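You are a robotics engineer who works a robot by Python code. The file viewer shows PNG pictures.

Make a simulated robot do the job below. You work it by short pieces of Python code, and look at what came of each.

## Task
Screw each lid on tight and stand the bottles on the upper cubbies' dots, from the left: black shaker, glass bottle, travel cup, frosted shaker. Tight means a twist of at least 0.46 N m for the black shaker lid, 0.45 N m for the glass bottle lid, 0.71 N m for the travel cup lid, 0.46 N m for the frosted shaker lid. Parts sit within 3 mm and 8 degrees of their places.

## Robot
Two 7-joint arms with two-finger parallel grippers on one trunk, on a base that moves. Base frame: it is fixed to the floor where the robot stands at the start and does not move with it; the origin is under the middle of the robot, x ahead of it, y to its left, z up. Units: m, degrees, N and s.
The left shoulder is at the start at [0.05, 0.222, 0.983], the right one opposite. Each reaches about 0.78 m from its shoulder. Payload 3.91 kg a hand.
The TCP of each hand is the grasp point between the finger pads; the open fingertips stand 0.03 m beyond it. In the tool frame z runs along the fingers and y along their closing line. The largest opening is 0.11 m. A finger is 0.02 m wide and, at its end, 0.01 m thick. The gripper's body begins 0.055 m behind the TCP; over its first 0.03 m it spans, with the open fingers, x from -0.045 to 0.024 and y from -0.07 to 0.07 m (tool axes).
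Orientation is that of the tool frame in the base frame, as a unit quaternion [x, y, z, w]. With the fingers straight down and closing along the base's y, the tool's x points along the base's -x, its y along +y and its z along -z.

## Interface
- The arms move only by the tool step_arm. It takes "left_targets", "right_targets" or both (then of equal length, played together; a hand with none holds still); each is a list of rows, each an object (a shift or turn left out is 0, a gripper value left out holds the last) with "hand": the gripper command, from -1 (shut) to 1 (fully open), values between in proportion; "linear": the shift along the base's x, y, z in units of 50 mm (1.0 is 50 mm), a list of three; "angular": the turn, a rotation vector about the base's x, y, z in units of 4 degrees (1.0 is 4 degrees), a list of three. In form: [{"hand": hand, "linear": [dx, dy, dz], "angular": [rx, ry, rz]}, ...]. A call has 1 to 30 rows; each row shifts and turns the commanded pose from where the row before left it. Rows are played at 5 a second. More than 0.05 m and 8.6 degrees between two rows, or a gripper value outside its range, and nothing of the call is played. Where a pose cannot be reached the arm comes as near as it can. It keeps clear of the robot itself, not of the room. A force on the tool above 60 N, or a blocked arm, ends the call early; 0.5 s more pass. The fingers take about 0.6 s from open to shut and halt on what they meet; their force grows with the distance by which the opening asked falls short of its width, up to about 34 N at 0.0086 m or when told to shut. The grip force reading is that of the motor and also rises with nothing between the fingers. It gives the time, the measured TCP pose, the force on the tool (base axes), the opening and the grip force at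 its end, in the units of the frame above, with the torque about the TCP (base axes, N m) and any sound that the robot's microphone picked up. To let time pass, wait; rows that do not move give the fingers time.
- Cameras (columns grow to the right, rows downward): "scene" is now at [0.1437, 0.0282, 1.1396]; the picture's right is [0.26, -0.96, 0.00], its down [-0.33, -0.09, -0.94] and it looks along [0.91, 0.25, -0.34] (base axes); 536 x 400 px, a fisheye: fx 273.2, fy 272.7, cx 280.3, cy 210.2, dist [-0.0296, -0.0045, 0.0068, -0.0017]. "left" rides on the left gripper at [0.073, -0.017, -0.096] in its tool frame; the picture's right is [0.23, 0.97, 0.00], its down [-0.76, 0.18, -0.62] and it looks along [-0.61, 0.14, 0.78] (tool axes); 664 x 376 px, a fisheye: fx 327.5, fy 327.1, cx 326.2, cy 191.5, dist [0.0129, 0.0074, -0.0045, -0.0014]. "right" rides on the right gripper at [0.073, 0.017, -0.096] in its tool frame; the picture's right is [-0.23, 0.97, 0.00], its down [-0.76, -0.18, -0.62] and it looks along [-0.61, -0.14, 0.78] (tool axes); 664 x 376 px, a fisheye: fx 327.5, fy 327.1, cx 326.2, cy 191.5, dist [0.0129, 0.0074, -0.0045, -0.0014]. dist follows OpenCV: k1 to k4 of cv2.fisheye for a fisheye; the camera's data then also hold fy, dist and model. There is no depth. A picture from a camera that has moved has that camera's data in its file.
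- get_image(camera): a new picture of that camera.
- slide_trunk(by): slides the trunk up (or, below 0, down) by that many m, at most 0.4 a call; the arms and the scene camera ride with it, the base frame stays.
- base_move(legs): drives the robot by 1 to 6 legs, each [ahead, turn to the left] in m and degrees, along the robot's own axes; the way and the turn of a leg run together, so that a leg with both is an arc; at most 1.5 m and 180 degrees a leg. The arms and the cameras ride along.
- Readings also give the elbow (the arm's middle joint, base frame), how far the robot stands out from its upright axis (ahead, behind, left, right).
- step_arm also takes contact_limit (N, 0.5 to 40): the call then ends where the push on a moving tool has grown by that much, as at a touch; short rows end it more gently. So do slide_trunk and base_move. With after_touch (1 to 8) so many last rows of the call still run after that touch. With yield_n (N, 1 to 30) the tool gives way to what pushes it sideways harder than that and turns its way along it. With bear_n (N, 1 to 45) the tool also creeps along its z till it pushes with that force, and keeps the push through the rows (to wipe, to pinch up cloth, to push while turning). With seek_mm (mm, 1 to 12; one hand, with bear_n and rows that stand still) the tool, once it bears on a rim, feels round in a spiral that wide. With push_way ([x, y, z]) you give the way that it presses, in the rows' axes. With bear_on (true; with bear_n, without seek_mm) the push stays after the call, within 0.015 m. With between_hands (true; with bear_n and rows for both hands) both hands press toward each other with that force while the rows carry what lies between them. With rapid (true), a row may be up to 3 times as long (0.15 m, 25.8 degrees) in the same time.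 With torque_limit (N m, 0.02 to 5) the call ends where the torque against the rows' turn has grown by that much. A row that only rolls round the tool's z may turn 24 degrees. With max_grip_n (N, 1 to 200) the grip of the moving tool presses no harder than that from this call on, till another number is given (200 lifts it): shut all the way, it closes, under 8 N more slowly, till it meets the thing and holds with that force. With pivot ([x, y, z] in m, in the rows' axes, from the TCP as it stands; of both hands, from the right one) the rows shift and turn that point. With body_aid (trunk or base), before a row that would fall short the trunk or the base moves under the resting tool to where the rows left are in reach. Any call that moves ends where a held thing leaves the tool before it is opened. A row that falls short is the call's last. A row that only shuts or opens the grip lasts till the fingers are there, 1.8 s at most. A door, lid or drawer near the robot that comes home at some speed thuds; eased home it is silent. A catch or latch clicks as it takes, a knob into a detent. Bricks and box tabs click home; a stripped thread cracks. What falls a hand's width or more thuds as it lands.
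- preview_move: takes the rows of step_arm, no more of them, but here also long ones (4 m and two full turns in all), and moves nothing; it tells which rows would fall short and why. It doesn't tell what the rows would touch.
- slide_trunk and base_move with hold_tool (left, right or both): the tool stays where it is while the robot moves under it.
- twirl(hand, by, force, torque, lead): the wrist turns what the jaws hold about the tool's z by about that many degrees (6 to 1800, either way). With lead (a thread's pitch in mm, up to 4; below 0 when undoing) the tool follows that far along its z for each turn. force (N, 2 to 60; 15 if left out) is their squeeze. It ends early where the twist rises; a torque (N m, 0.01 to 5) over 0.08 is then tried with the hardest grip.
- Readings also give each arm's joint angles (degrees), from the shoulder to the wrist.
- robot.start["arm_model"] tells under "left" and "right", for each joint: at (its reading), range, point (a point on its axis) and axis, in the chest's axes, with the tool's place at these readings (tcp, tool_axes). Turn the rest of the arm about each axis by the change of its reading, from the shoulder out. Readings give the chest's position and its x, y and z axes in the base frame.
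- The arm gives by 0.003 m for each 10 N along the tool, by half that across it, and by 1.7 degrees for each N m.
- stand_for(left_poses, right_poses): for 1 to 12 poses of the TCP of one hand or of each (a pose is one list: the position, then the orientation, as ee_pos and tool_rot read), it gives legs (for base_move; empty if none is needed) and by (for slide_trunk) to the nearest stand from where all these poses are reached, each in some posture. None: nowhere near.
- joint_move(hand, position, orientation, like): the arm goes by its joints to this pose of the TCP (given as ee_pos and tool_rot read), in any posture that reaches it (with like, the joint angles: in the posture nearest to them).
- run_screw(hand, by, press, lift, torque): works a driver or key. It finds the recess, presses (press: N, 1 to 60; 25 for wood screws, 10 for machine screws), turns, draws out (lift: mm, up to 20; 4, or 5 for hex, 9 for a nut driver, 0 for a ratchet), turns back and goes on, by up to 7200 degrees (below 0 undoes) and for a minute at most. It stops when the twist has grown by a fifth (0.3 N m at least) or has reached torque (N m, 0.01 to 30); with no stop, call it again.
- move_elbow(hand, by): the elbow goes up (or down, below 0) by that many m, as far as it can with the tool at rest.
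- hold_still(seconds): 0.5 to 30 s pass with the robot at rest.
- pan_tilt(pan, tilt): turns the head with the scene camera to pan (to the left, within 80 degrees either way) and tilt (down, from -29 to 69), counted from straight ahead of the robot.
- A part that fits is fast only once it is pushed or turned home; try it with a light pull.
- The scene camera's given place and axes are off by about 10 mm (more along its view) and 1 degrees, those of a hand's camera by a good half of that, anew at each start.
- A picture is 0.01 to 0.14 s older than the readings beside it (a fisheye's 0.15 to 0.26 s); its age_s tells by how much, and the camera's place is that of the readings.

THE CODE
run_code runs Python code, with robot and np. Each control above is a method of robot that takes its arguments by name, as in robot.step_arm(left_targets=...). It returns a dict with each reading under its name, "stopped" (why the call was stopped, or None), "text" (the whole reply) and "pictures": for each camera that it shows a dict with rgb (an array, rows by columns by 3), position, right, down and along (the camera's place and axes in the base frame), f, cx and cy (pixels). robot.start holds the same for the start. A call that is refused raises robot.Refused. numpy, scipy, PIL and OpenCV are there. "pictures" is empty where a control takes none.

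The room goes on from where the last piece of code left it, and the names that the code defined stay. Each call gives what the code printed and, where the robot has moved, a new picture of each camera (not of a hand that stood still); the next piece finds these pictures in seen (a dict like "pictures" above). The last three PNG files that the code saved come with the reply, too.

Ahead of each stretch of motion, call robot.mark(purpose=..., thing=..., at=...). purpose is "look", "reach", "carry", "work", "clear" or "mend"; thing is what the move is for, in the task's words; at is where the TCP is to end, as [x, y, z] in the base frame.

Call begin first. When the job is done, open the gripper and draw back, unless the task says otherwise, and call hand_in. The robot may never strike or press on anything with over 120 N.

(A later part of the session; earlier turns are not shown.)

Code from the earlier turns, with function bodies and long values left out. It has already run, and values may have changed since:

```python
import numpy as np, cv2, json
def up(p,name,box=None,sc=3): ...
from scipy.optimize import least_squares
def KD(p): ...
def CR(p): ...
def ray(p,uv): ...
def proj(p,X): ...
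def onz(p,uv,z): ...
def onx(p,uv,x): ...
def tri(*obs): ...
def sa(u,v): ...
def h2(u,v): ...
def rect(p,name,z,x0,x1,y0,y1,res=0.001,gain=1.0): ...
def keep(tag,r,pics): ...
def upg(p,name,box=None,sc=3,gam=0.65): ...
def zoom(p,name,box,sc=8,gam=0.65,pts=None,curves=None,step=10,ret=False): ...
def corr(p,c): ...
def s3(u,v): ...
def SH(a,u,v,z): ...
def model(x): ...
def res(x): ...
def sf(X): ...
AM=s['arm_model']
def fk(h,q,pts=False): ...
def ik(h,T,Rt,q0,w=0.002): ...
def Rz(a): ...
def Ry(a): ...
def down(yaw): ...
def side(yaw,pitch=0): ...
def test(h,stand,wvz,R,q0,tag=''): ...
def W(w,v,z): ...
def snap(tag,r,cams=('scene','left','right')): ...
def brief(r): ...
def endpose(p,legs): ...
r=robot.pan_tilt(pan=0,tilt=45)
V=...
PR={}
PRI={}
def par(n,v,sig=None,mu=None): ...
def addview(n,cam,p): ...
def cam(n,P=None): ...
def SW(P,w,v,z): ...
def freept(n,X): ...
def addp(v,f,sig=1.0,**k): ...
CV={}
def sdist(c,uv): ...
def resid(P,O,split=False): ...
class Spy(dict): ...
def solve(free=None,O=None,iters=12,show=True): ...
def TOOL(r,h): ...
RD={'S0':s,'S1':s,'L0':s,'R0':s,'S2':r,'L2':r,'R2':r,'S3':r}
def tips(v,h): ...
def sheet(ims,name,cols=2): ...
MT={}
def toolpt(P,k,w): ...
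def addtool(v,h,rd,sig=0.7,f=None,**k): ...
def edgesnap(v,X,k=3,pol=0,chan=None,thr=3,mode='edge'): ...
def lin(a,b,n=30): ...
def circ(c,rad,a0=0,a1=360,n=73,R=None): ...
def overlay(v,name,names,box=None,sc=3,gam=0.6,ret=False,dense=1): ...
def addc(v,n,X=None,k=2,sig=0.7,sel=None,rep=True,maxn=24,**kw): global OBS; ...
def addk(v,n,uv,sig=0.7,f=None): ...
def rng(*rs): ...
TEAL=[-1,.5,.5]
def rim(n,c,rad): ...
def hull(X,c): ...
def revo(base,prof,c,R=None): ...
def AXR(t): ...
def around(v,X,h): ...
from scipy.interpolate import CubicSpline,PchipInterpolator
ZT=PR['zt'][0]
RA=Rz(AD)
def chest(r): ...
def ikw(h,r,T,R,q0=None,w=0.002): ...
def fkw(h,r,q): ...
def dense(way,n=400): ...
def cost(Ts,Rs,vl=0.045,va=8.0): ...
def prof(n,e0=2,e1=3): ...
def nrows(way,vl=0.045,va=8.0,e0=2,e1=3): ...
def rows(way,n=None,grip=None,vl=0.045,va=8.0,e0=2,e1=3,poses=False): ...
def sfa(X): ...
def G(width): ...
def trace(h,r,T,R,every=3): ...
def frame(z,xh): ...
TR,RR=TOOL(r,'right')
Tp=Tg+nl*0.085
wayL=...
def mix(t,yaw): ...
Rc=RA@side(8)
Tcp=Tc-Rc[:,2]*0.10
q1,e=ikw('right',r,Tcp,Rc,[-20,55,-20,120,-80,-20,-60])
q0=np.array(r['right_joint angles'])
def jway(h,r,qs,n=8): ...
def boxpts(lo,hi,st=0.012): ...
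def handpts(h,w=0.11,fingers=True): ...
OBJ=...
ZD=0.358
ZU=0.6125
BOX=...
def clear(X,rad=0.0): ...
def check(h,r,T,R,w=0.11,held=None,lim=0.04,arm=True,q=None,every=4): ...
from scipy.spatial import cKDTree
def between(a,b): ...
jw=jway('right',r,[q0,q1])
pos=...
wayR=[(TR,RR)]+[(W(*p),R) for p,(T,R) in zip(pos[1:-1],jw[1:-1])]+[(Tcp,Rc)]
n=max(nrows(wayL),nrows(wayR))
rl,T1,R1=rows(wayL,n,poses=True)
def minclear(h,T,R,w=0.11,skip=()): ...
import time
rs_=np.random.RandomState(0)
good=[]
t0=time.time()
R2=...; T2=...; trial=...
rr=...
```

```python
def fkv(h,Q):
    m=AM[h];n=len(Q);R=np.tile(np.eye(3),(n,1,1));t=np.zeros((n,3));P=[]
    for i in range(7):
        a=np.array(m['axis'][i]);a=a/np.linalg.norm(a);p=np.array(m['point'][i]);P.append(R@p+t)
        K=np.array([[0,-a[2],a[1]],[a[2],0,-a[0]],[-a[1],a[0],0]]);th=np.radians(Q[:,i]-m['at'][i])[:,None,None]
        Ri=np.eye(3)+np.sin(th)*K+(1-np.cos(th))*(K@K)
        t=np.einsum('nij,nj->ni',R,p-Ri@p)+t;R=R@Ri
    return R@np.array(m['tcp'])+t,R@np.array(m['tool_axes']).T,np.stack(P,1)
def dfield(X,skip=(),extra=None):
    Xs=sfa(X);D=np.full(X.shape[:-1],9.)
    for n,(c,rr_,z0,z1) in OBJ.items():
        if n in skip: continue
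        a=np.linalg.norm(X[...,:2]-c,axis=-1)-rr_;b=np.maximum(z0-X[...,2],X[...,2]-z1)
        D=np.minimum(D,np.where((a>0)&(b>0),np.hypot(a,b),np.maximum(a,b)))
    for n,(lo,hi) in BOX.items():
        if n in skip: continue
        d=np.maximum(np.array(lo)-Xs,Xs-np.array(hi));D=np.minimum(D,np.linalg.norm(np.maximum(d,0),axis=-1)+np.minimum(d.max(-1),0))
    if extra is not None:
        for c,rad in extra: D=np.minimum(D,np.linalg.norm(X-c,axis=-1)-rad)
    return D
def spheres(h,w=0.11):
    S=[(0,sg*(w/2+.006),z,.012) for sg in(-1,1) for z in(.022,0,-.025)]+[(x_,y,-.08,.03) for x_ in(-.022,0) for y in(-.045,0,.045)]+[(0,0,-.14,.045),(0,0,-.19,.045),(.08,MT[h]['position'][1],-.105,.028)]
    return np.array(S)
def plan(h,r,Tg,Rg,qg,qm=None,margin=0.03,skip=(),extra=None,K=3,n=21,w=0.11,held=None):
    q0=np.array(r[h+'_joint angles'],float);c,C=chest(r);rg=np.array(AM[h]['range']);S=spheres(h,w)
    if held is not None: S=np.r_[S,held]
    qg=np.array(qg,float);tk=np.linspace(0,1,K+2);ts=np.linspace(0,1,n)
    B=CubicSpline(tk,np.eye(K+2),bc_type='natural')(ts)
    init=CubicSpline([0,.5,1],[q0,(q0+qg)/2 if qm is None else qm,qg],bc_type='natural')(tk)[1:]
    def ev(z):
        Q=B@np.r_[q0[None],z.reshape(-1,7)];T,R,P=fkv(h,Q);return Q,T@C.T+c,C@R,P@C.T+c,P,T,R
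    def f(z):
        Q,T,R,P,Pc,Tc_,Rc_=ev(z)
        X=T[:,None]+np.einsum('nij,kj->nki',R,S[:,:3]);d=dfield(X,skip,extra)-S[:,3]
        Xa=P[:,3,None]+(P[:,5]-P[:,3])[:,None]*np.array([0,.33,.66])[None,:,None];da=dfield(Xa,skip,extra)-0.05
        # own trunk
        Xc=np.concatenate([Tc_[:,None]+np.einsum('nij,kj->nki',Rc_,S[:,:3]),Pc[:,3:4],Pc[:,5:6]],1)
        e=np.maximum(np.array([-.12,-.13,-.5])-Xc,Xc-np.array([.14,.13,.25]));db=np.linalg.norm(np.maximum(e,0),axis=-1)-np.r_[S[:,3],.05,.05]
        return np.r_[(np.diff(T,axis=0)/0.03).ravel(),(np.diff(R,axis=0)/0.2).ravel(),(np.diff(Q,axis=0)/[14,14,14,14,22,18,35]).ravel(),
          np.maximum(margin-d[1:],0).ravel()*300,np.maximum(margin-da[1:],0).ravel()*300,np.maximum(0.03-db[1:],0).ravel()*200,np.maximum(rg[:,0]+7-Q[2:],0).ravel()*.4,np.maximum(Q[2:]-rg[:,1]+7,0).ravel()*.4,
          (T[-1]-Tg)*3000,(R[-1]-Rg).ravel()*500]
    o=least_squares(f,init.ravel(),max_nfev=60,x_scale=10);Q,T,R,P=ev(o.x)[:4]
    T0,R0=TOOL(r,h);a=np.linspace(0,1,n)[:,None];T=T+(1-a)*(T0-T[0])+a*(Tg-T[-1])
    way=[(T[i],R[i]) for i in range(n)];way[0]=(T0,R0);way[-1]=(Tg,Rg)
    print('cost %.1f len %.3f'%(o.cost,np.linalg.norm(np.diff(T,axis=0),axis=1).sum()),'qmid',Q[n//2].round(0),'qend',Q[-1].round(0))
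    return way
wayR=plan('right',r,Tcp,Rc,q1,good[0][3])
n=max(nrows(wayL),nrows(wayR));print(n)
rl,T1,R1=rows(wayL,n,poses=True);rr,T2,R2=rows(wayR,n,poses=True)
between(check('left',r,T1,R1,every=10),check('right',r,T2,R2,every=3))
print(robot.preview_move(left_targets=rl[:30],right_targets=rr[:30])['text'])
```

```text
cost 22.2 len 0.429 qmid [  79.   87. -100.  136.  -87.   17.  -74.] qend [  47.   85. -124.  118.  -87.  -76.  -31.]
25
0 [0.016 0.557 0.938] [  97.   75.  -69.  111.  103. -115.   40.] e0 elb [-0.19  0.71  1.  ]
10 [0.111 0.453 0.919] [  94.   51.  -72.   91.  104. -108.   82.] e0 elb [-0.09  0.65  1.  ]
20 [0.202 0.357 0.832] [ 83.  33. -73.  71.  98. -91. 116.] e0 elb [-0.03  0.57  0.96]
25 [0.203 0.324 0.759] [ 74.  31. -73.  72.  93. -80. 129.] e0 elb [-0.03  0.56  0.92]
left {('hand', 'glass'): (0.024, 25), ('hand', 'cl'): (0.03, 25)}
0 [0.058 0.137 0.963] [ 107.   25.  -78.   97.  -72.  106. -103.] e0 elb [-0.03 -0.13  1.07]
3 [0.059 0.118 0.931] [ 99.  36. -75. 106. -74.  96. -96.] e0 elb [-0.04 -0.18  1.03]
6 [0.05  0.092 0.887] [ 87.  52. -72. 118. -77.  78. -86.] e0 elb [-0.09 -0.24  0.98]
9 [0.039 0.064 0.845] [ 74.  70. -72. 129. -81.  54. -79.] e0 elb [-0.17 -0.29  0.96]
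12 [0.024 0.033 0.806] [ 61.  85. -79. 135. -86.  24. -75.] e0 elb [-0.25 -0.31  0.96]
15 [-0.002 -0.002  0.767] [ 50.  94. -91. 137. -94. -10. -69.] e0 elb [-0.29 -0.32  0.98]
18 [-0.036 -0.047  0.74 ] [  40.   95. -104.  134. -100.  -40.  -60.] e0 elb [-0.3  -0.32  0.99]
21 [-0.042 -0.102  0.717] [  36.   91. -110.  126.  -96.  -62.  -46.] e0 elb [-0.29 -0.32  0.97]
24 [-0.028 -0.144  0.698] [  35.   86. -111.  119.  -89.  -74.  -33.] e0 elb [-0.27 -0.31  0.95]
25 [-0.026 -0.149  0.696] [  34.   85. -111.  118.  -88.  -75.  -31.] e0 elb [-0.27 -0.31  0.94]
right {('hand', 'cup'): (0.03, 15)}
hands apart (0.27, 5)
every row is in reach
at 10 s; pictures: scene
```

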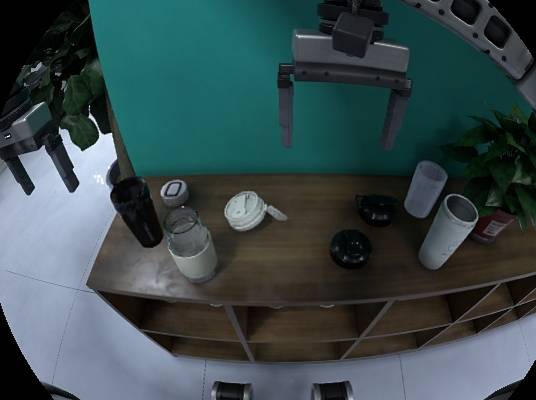

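```python
def short(r):
    print('t',r['time'],'stopped:',r['stopped'])
    for h in('left','right'):
        T,R=TOOL(r,h);print(h,sfa(T),'z',(RA.T@R[:,2]).round(3),'x',(RA.T@R[:,0]).round(3),'w',r[h+'_gripper_width'],'g',r[h+'_grasp_force'],'F',r[h+'_force'],'M',r[h+'_wrist_torque'],'\n   q',r[h+'_joint angles'],'elb',sfa(r[h+'_elbow']).round(3))
    known=('time','left_','right_','chest','head pan','stands out','trunk travel','robot x')
    for l in r['text'].split('\n'):
        if not l.startswith(known): print('  >>',l)
def views(tag,r,cams=('scene','left','right')):
    P=snap(tag,r,cams)
    for c,p in P.items(): n=c[0].upper()+str(tag);addview(n,c,p);RD[n]=r
robot.mark(purpose='reach',thing='travel cup lid and travel cup',at=list(Tp))
r=robot.step_arm(left_targets=rl,right_targets=rr);short(r);views(4,r)
overlay('L4','a.png',['cl','cltop'],sc=2.4,gam=0.8);overlay('R4','b.png',['cup','frost','lidA','lidB'],sc=2.4);overlay('S4','c.png',[],sc=3)
```

```text
t 15.1 stopped: None
left [0.204  0.3254 0.7599] z [-0.001 -0.393 -0.92 ] x [ 0.017 -0.919  0.393] w 0.1101 g 0.0 F [0.2, 0.0, 0.0] M [0.0, -0.01, 0.0] 
   q [81.7, 32.1, -85.3, 71.8, 101.6, -73.8, 127.6] elb [-0.028  0.569  0.945]
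right [-0.0268 -0.1482  0.6964] z [0.991 0.137 0.001] x [-0.    -0.004  1.   ] w 0.1098 g 0.0 F [1.2, -0.1, -0.2] M [0.0, 0.02, 0.01] 
   q [34.5, 84.9, -110.7, 118.0, -87.7, -75.2, -31.7] elb [-0.272 -0.317  0.942]
  >> left joints allow a turn about the tool's z of: [300.0, -40.0]
  >> right joints allow a turn about the tool's z of: [200.0, -140.0]
at 15 s; pictures: scene, right, left, a.png, b.png, c.png
```

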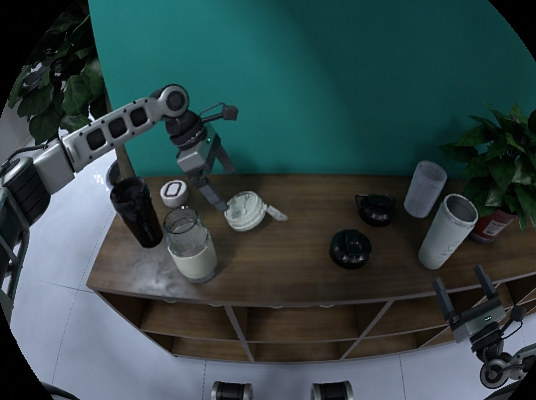

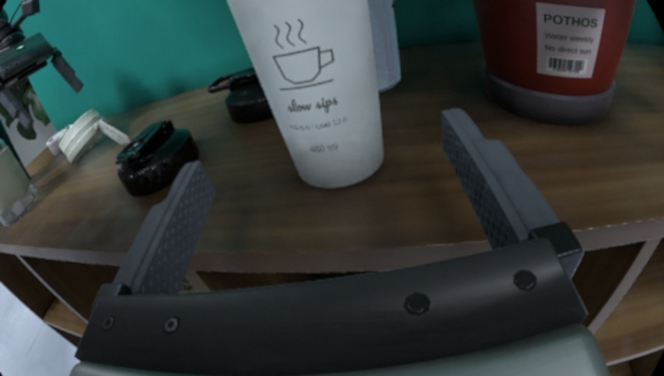

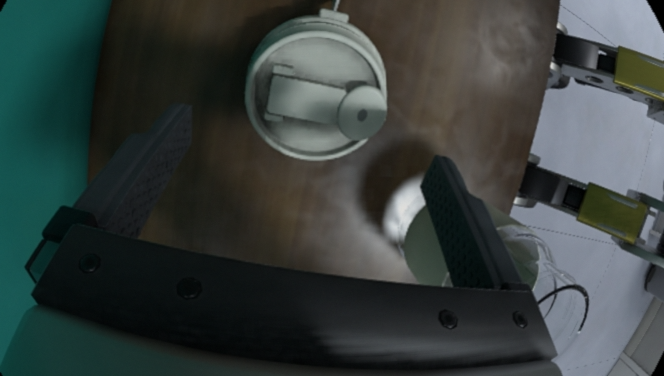

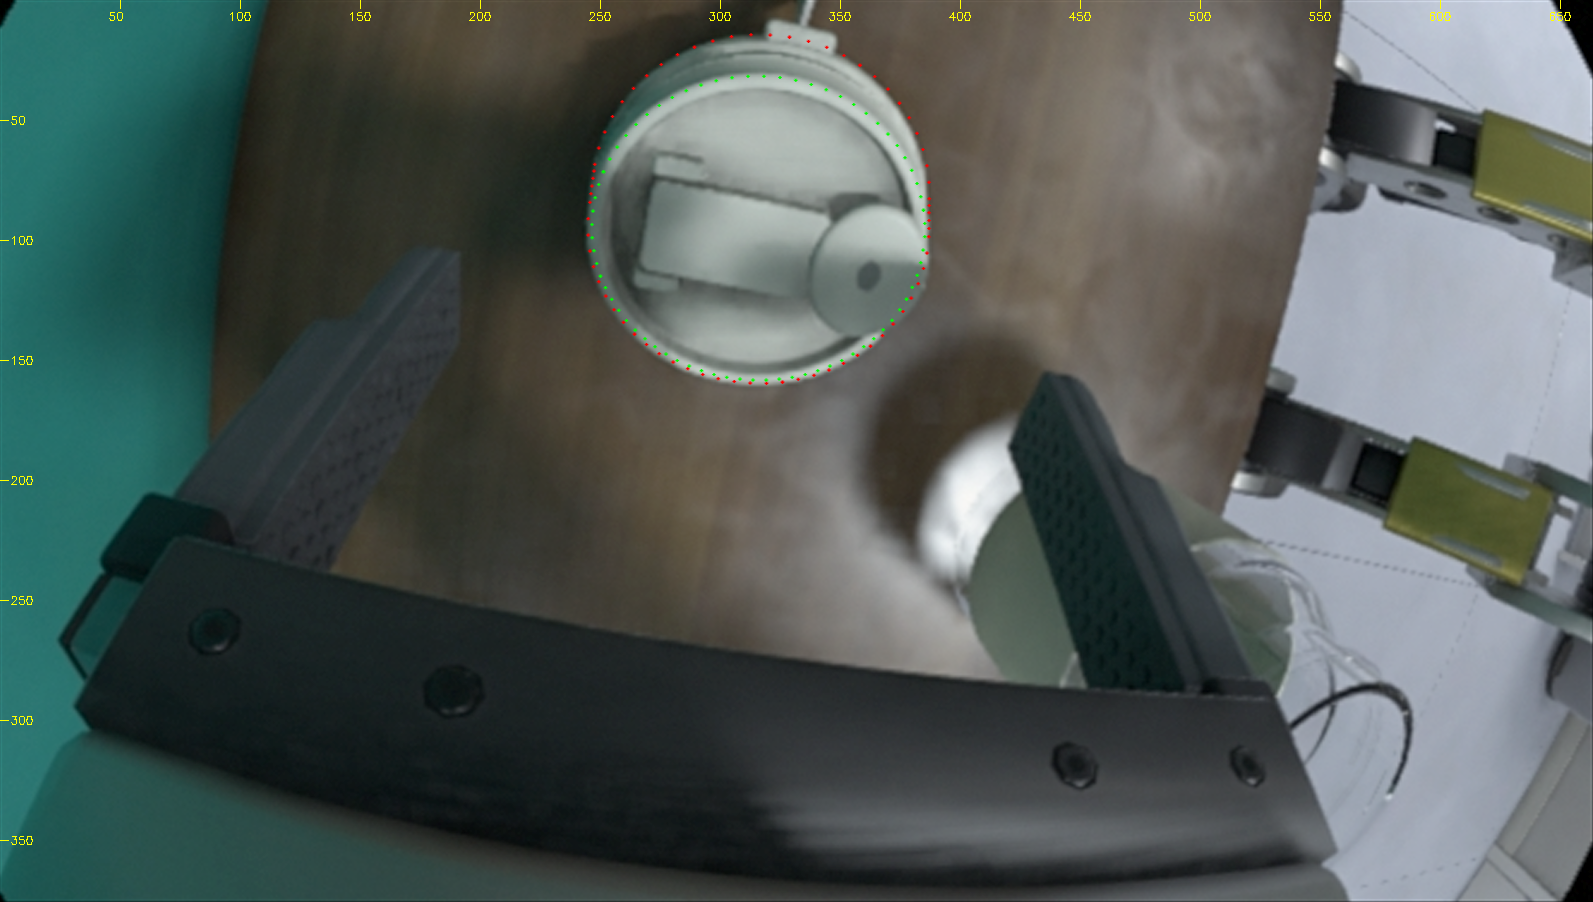

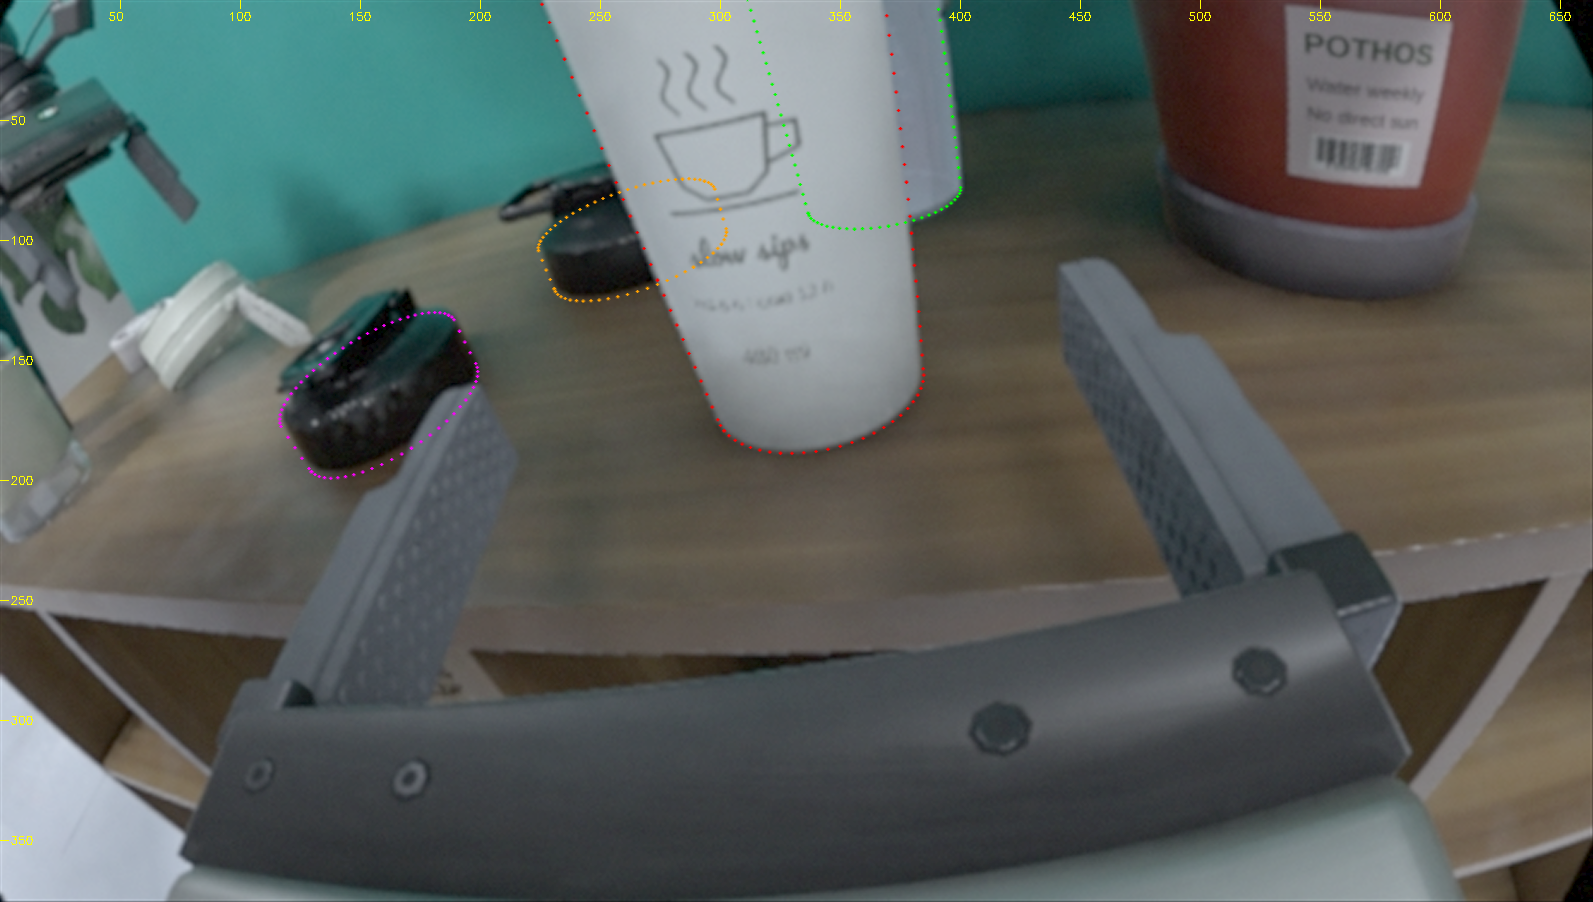

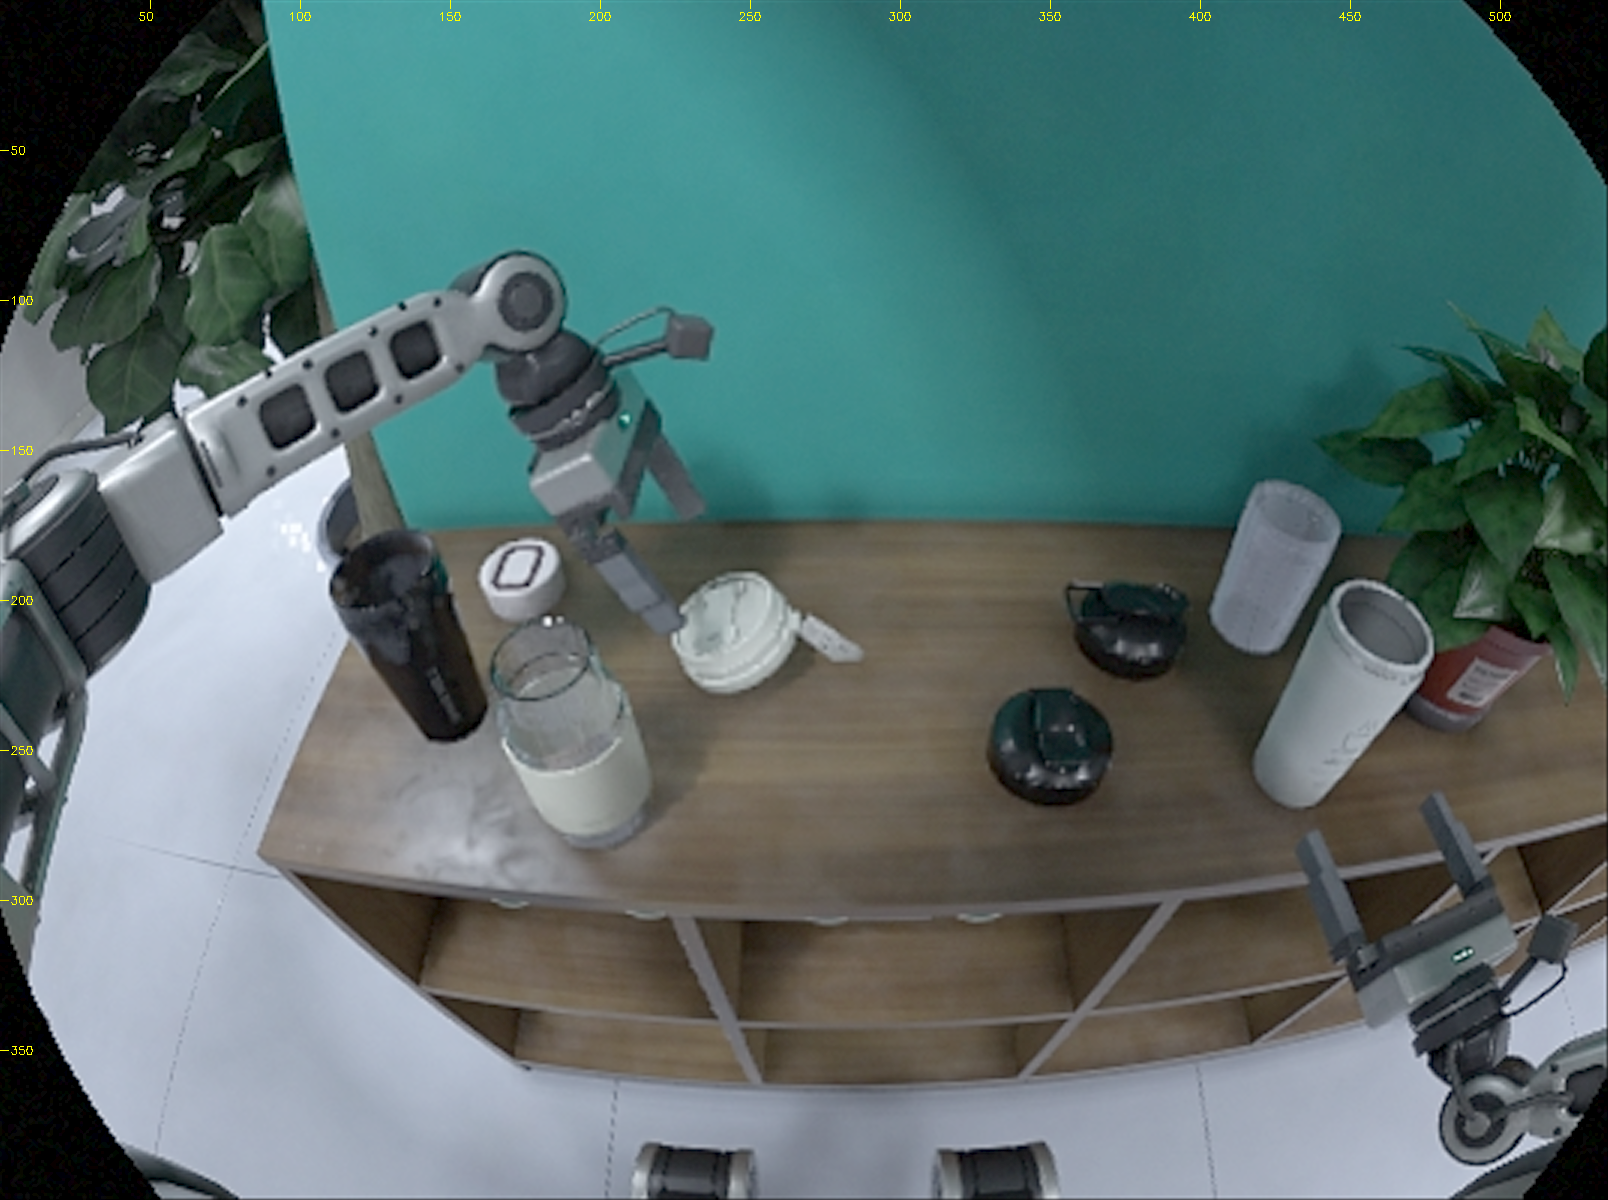

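```python
def frontE(P,c): return SW(P,0,lin(-0.8,0.7,150),P['zt'])
CV['front']=frontE
for it in range(2):
    addc('L4','cl',k=3,pol=1,sel=lambda u,v:((v>24)|(u<315))&~((u>378)&(v>95)&(v<130)),maxn=36)
    addc('R4','cup',k=3,pol=1,maxn=36,sel=lambda u,v:(u<330)|(v>95))
    addc('R4','frost',k=3,pol=1,sel=lambda u,v:u>383)
    addc('R4','lidA',k=4,pol=-1,sel=lambda u,v:((u<165)&(v>175))|((u>190)&(v<157)&(v>135)))
    addc('R4','lidB',k=3,pol=-1,sel=lambda u,v:(u<268)&(v>102))
    addc('R4','cl',k=3,pol=1,sel=lambda u,v:(u>62)&(u<96))
    addc('R4','back',k=3,chan=TEAL,sel=rng((105,205),(405,475)))
    addc('L4','back',k=3,chan=TEAL,sel=lambda u,v:v<170)
    addc('R4','under',k=3,sel=rng((25,100),(205,280),(590,660)))
    addc('S4','cl',k=2,pol=1,sel=lambda u,v:(u<262)&(u>232));addc('S4','cupin',k=2,pol=-1);addc('S4','glassr',k=1.5,mode='dark');addc('S4','lidA',k=2,pol=-1)
    solve(show=it==1)
Rl=AXR(PR['cl'][3:]);print('axis',RA.T@Rl[:,2],np.degrees(np.arccos(Rl[2,2])))
print(PR['v_L4'],PR['v_R4'],PR['v_S4'])
overlay('L4','a.png',['cl','cltop'],(220,0,420,180),6,gam=0.8);overlay('R4','b.png',['cup','frost','lidA','lidB','cl'],(30,0,430,220),4,gam=0.5)
```

```text
rms 0.59 1568
scene [-0.0207 -0.0021 -0.0002 -0.0013 -0.0012 -0.0099] +- [1.2 1.2 0.9 0.7 0.7 0.8]
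left [-0.0055  0.0074 -0.0004  0.0047 -0.0004  0.0007] +- [1.4 1.3 1.2 0.4 0.5 0.7]
right [-0.0078 -0.0008 -0.0042  0.0033 -0.0034 -0.0001] +- [1.1 0.9 1.  0.3 0.4 0.7]
a [0.2331] +- [1.1]
u0 [0.5481] +- [0.8]
vl [0.6536] +- [1.1]
v1 [0.3083] +- [1.1]
v2 [-0.0213] +- [1.2]
v3 [-0.3517] +- [1.8]
zt [0.6346] +- [0.7]
zu [0.6138] +- [1.1]
zm [0.3521] +- [2.3]
dep [0.3792] +- [0.7]
strap [0.6882 0.358  0.6404] +- [2.2 1.1 2.6]
slidtop [0.6942 0.6586 0.6691] +- [4.5 5.5 6. ]
fing [0.0099 0.0295 0.0009] +- [0.1 0.6 0.3]
screw [ 0.0232  0.0254  0.0462 -0.0645] +- [0.4 0.2 0.3 0.6]
tp_right_9.6 [-0.      0.0001 -0.0002] +- [0.7 0.5 0.3]
tp_left_9.6 [ 0.0002 -0.0001 -0.    ] +- [0.6 0.7 0.4]
cupin [0.6466 0.0164 0.7979 0.0345] +- [0.6 0.4 0.7 0.1]
glassr [0.5183 0.5051 0.783  0.0295] +- [0.5 0.4 0.7 0.1]
blackr [0.557  0.6555 0.7899 0.041 ] +- [0.6 0.5 0.8 0.3]
cupP [0.0329 0.0417 0.0405] +- [0.2 0.2 0.3]
frost [0.8042 0.0364 0.1278 0.0369 0.0415] +- [1.1 0.6 1.  0.4 0.6]
blackP [0.0306 0.0417] +- [0.3 0.3]
lidA [0.6286 0.2106 0.0436 0.0242] +- [0.5 0.3 0.2 0.6]
lidB [0.7592 0.1514 0.0454 0.0213] +- [0.9 0.5 0.5 2.1]
lidS [0.6977 0.6616 0.0352 0.0317] +- [0.8 0.8 0.4 1. ]
cl [ 0.6672  0.4454  0.652  -0.3763 -0.0986] +- [0.5 0.1 0.8 7.1 9.1]
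clP [0.0436 0.0454 0.0413 0.0371] +- [0.5 0.2 0.2 0.5]
rms 0.59 1567
axis [-0.0087  0.3792  0.9253] 22.29083452432322
[ 0.0003 -0.0004 -0.     -0.     -0.0001 -0.0005] [-0.0014 -0.0002 -0.0038  0.0004  0.0001 -0.0003] [-0.0005  0.0002 -0.0004  0.      0.0001 -0.0001]
at 15 s; pictures: a.png, b.png
```

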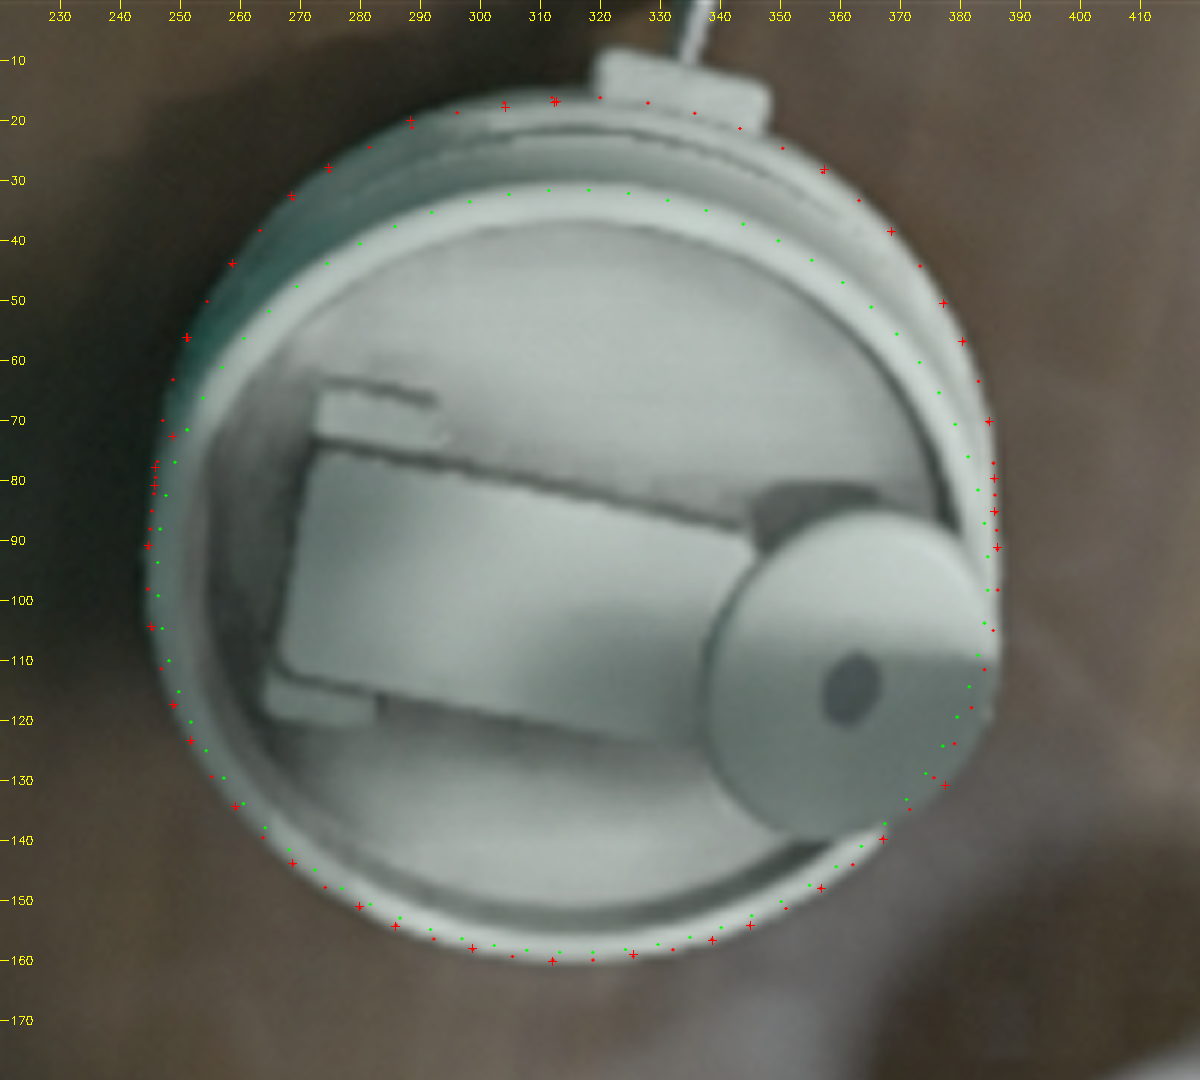

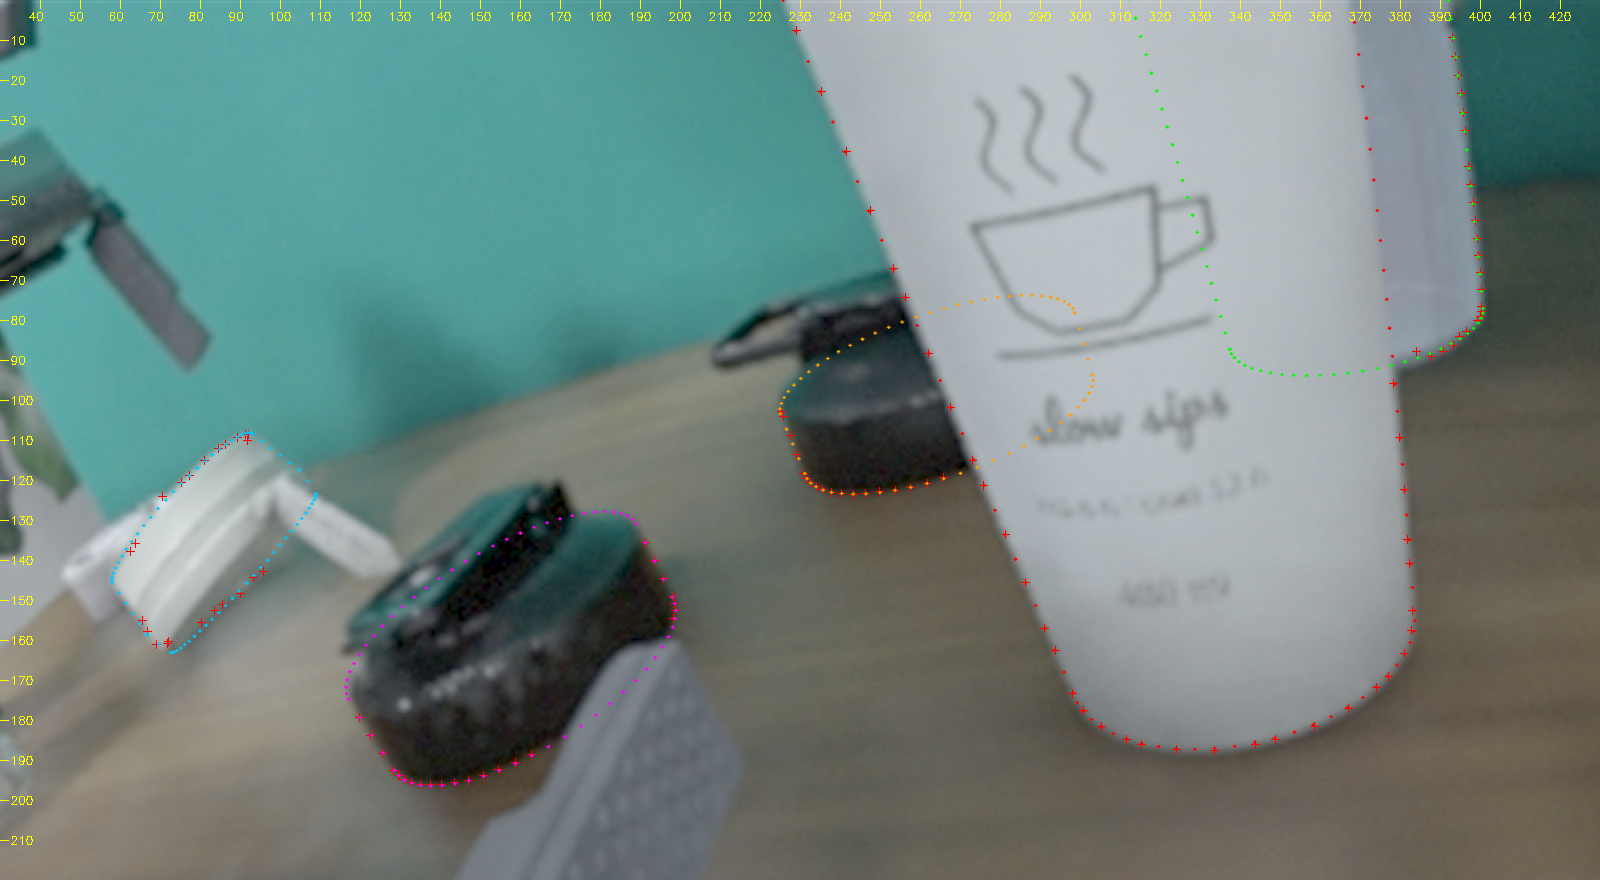

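```python
for n in list(PRI):
    if n.startswith('v_') and n[2]!='T': PRI[n]=(np.zeros(6),np.r_[[0.0018]*3,[0.0006]*3])
def addview(n,cam_,p):
    V[n]=(cam_,p); par('v_'+n,np.zeros(6),np.r_[[0.0018]*3,[0.0006]*3])
solve(show=['cl','cupin','zt'])
ZT=PR['zt'][0]
def toolv(v,P=None):
    "tool pose as seen through that view's camera"
    P=P or PR;h=V[v][0];c=cam(v,P);m=corr(MT[h],P[h]+P['v_T'+h]);R=CR(c)@CR(m).T
    return c['position']-R@m['position'],R
TL,RL=toolv('L4');TR,RR=toolv('R4');print(sfa(TL),sfa(TR))
Rl=AXR(PR['cl'][3:]);nl=Rl[:,2];Rg=frame(-nl,RL[:,0]);Tg=PR['cl'][:3]+nl*0.032
cup=np.array([*PR['cupin'][:2],ZT]);Tc=cup+[0,0,0.063]-Rc[:,2]*0.012
wayL=[(TL,RL),(Tg+nl*0.04,Rg),(Tg,Rg)];wayR=[(TR,RR),(Tc-Rc[:,2]*0.05,Rc),(Tc,Rc)]
rl,T1,R1=rows(wayL,7,poses=True);rr,T2,R2=rows(wayR,7,poses=True)
between(check('left',r,T1,R1,every=10),check('right',r,T2,R2,every=10))
robot.mark(purpose='reach',thing='travel cup lid and travel cup',at=list(Tg))
r=robot.step_arm(left_targets=rl,right_targets=rr);short(r)
if r['stopped'] is None:
    r=robot.step_arm(left_targets=[{'hand':-1}],right_targets=[{'hand':-1}]);short(r)
views(5,r)
overlay('L5','a.png',['cl','cltop'],sc=2.4,gam=0.8);overlay('R5','b.png',['cup'],sc=2.4)
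```

```text
zt [0.6345] +- [0.7]
cupin [0.6466 0.0165 0.7978 0.0345] +- [0.6 0.4 0.7 0.1]
cl [ 0.6673  0.4456  0.6519 -0.375  -0.0988] +- [0.5 0.5 0.8 7.2 9.1]
rms 0.59 1567
[0.2026 0.3255 0.7604] [-0.0257 -0.1487  0.6968]
0 [0.203 0.326 0.76 ] [ 82.  32. -85.  73. 101. -74. 128.] e0 elb [-0.03  0.57  0.95]
7 [0.203 0.291 0.681] [ 74.  26. -87.  67.  96. -66. 128.] e0 elb [-0.02  0.54  0.91]
left {('hand', 'glass'): (0.018, 4), ('hand', 'cl'): (0.004, 4), ('hand', 'top'): (0.016, 7), ('hand', 'div1'): (0.039, 7)}
0 [-0.026 -0.149  0.697] [  35.   85. -111.  118.  -88.  -75.  -32.] e0 elb [-0.27 -0.31  0.94]
7 [ 0.072 -0.135  0.697] [  44.   77. -104.  111.  -77.  -62.  -34.] e0 elb [-0.24 -0.3   0.92]
right {('hand', 'cup'): (0.013, 7), ('hand', 'plant'): (0.032, 7), ('hand', 'top'): (0.019, 7)}
hands apart (0.339, 7)
t 16.9 stopped: None
left [0.2046 0.2913 0.6798] z [ 0.008 -0.382 -0.924] x [ 0.017 -0.924  0.382] w 0.1101 g 0.2 F [-0.1, -0.5, -0.4] M [0.02, 0.03, 0.0] 
   q [73.9, 25.4, -87.2, 65.8, 96.5, -65.9, 126.7] elb [-0.024  0.534  0.913]
right [ 0.0721 -0.1347  0.6974] z [0.99  0.139 0.003] x [-0.003  0.     1.   ] w 0.1098 g 0.0 F [-0.3, -0.5, 0.2] M [-0.01, 0.0, -0.01] 
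   q [45.3, 76.8, -106.0, 110.9, -77.0, -63.1, -33.7] elb [-0.231 -0.303  0.919]
  >> left joints allow a turn about the tool's z of: [300.0, -40.0]
  >> right joints allow a turn about the tool's z of: [200.0, -140.0]
t 18.0 stopped: None
left [0.2044 0.2913 0.6799] z [ 0.006 -0.383 -0.924] x [ 0.014 -0.924  0.383] w 0.0891 g 33.8 F [-0.6, 0.4, 0.1] M [-0.01, 0.0, -0.01] 
   q [73.9, 25.4, -87.2, 65.8, 96.5, -66.0, 126.7] elb [-0.024  0.534  0.913]
right [ 0.072  -0.135   0.6975] z [0.99  0.14  0.003] x [-0.003 -0.001  1.   ] w 0.0721 g 33.2 F [0.4, -0.1, -0.5] M [0.0, -0.01, 0.0] 
   q [45.3, 76.8, -106.0, 110.9, -77.1, -63.1, -33.6] elb [-0.231 -0.303  0.919]
  >> left joints allow a turn about the tool's z of: [300.0, -40.0]
  >> right joints allow a turn about the tool's z of: [200.0, -140.0]
at 18 s; pictures: scene, right, left, a.png, b.png
```

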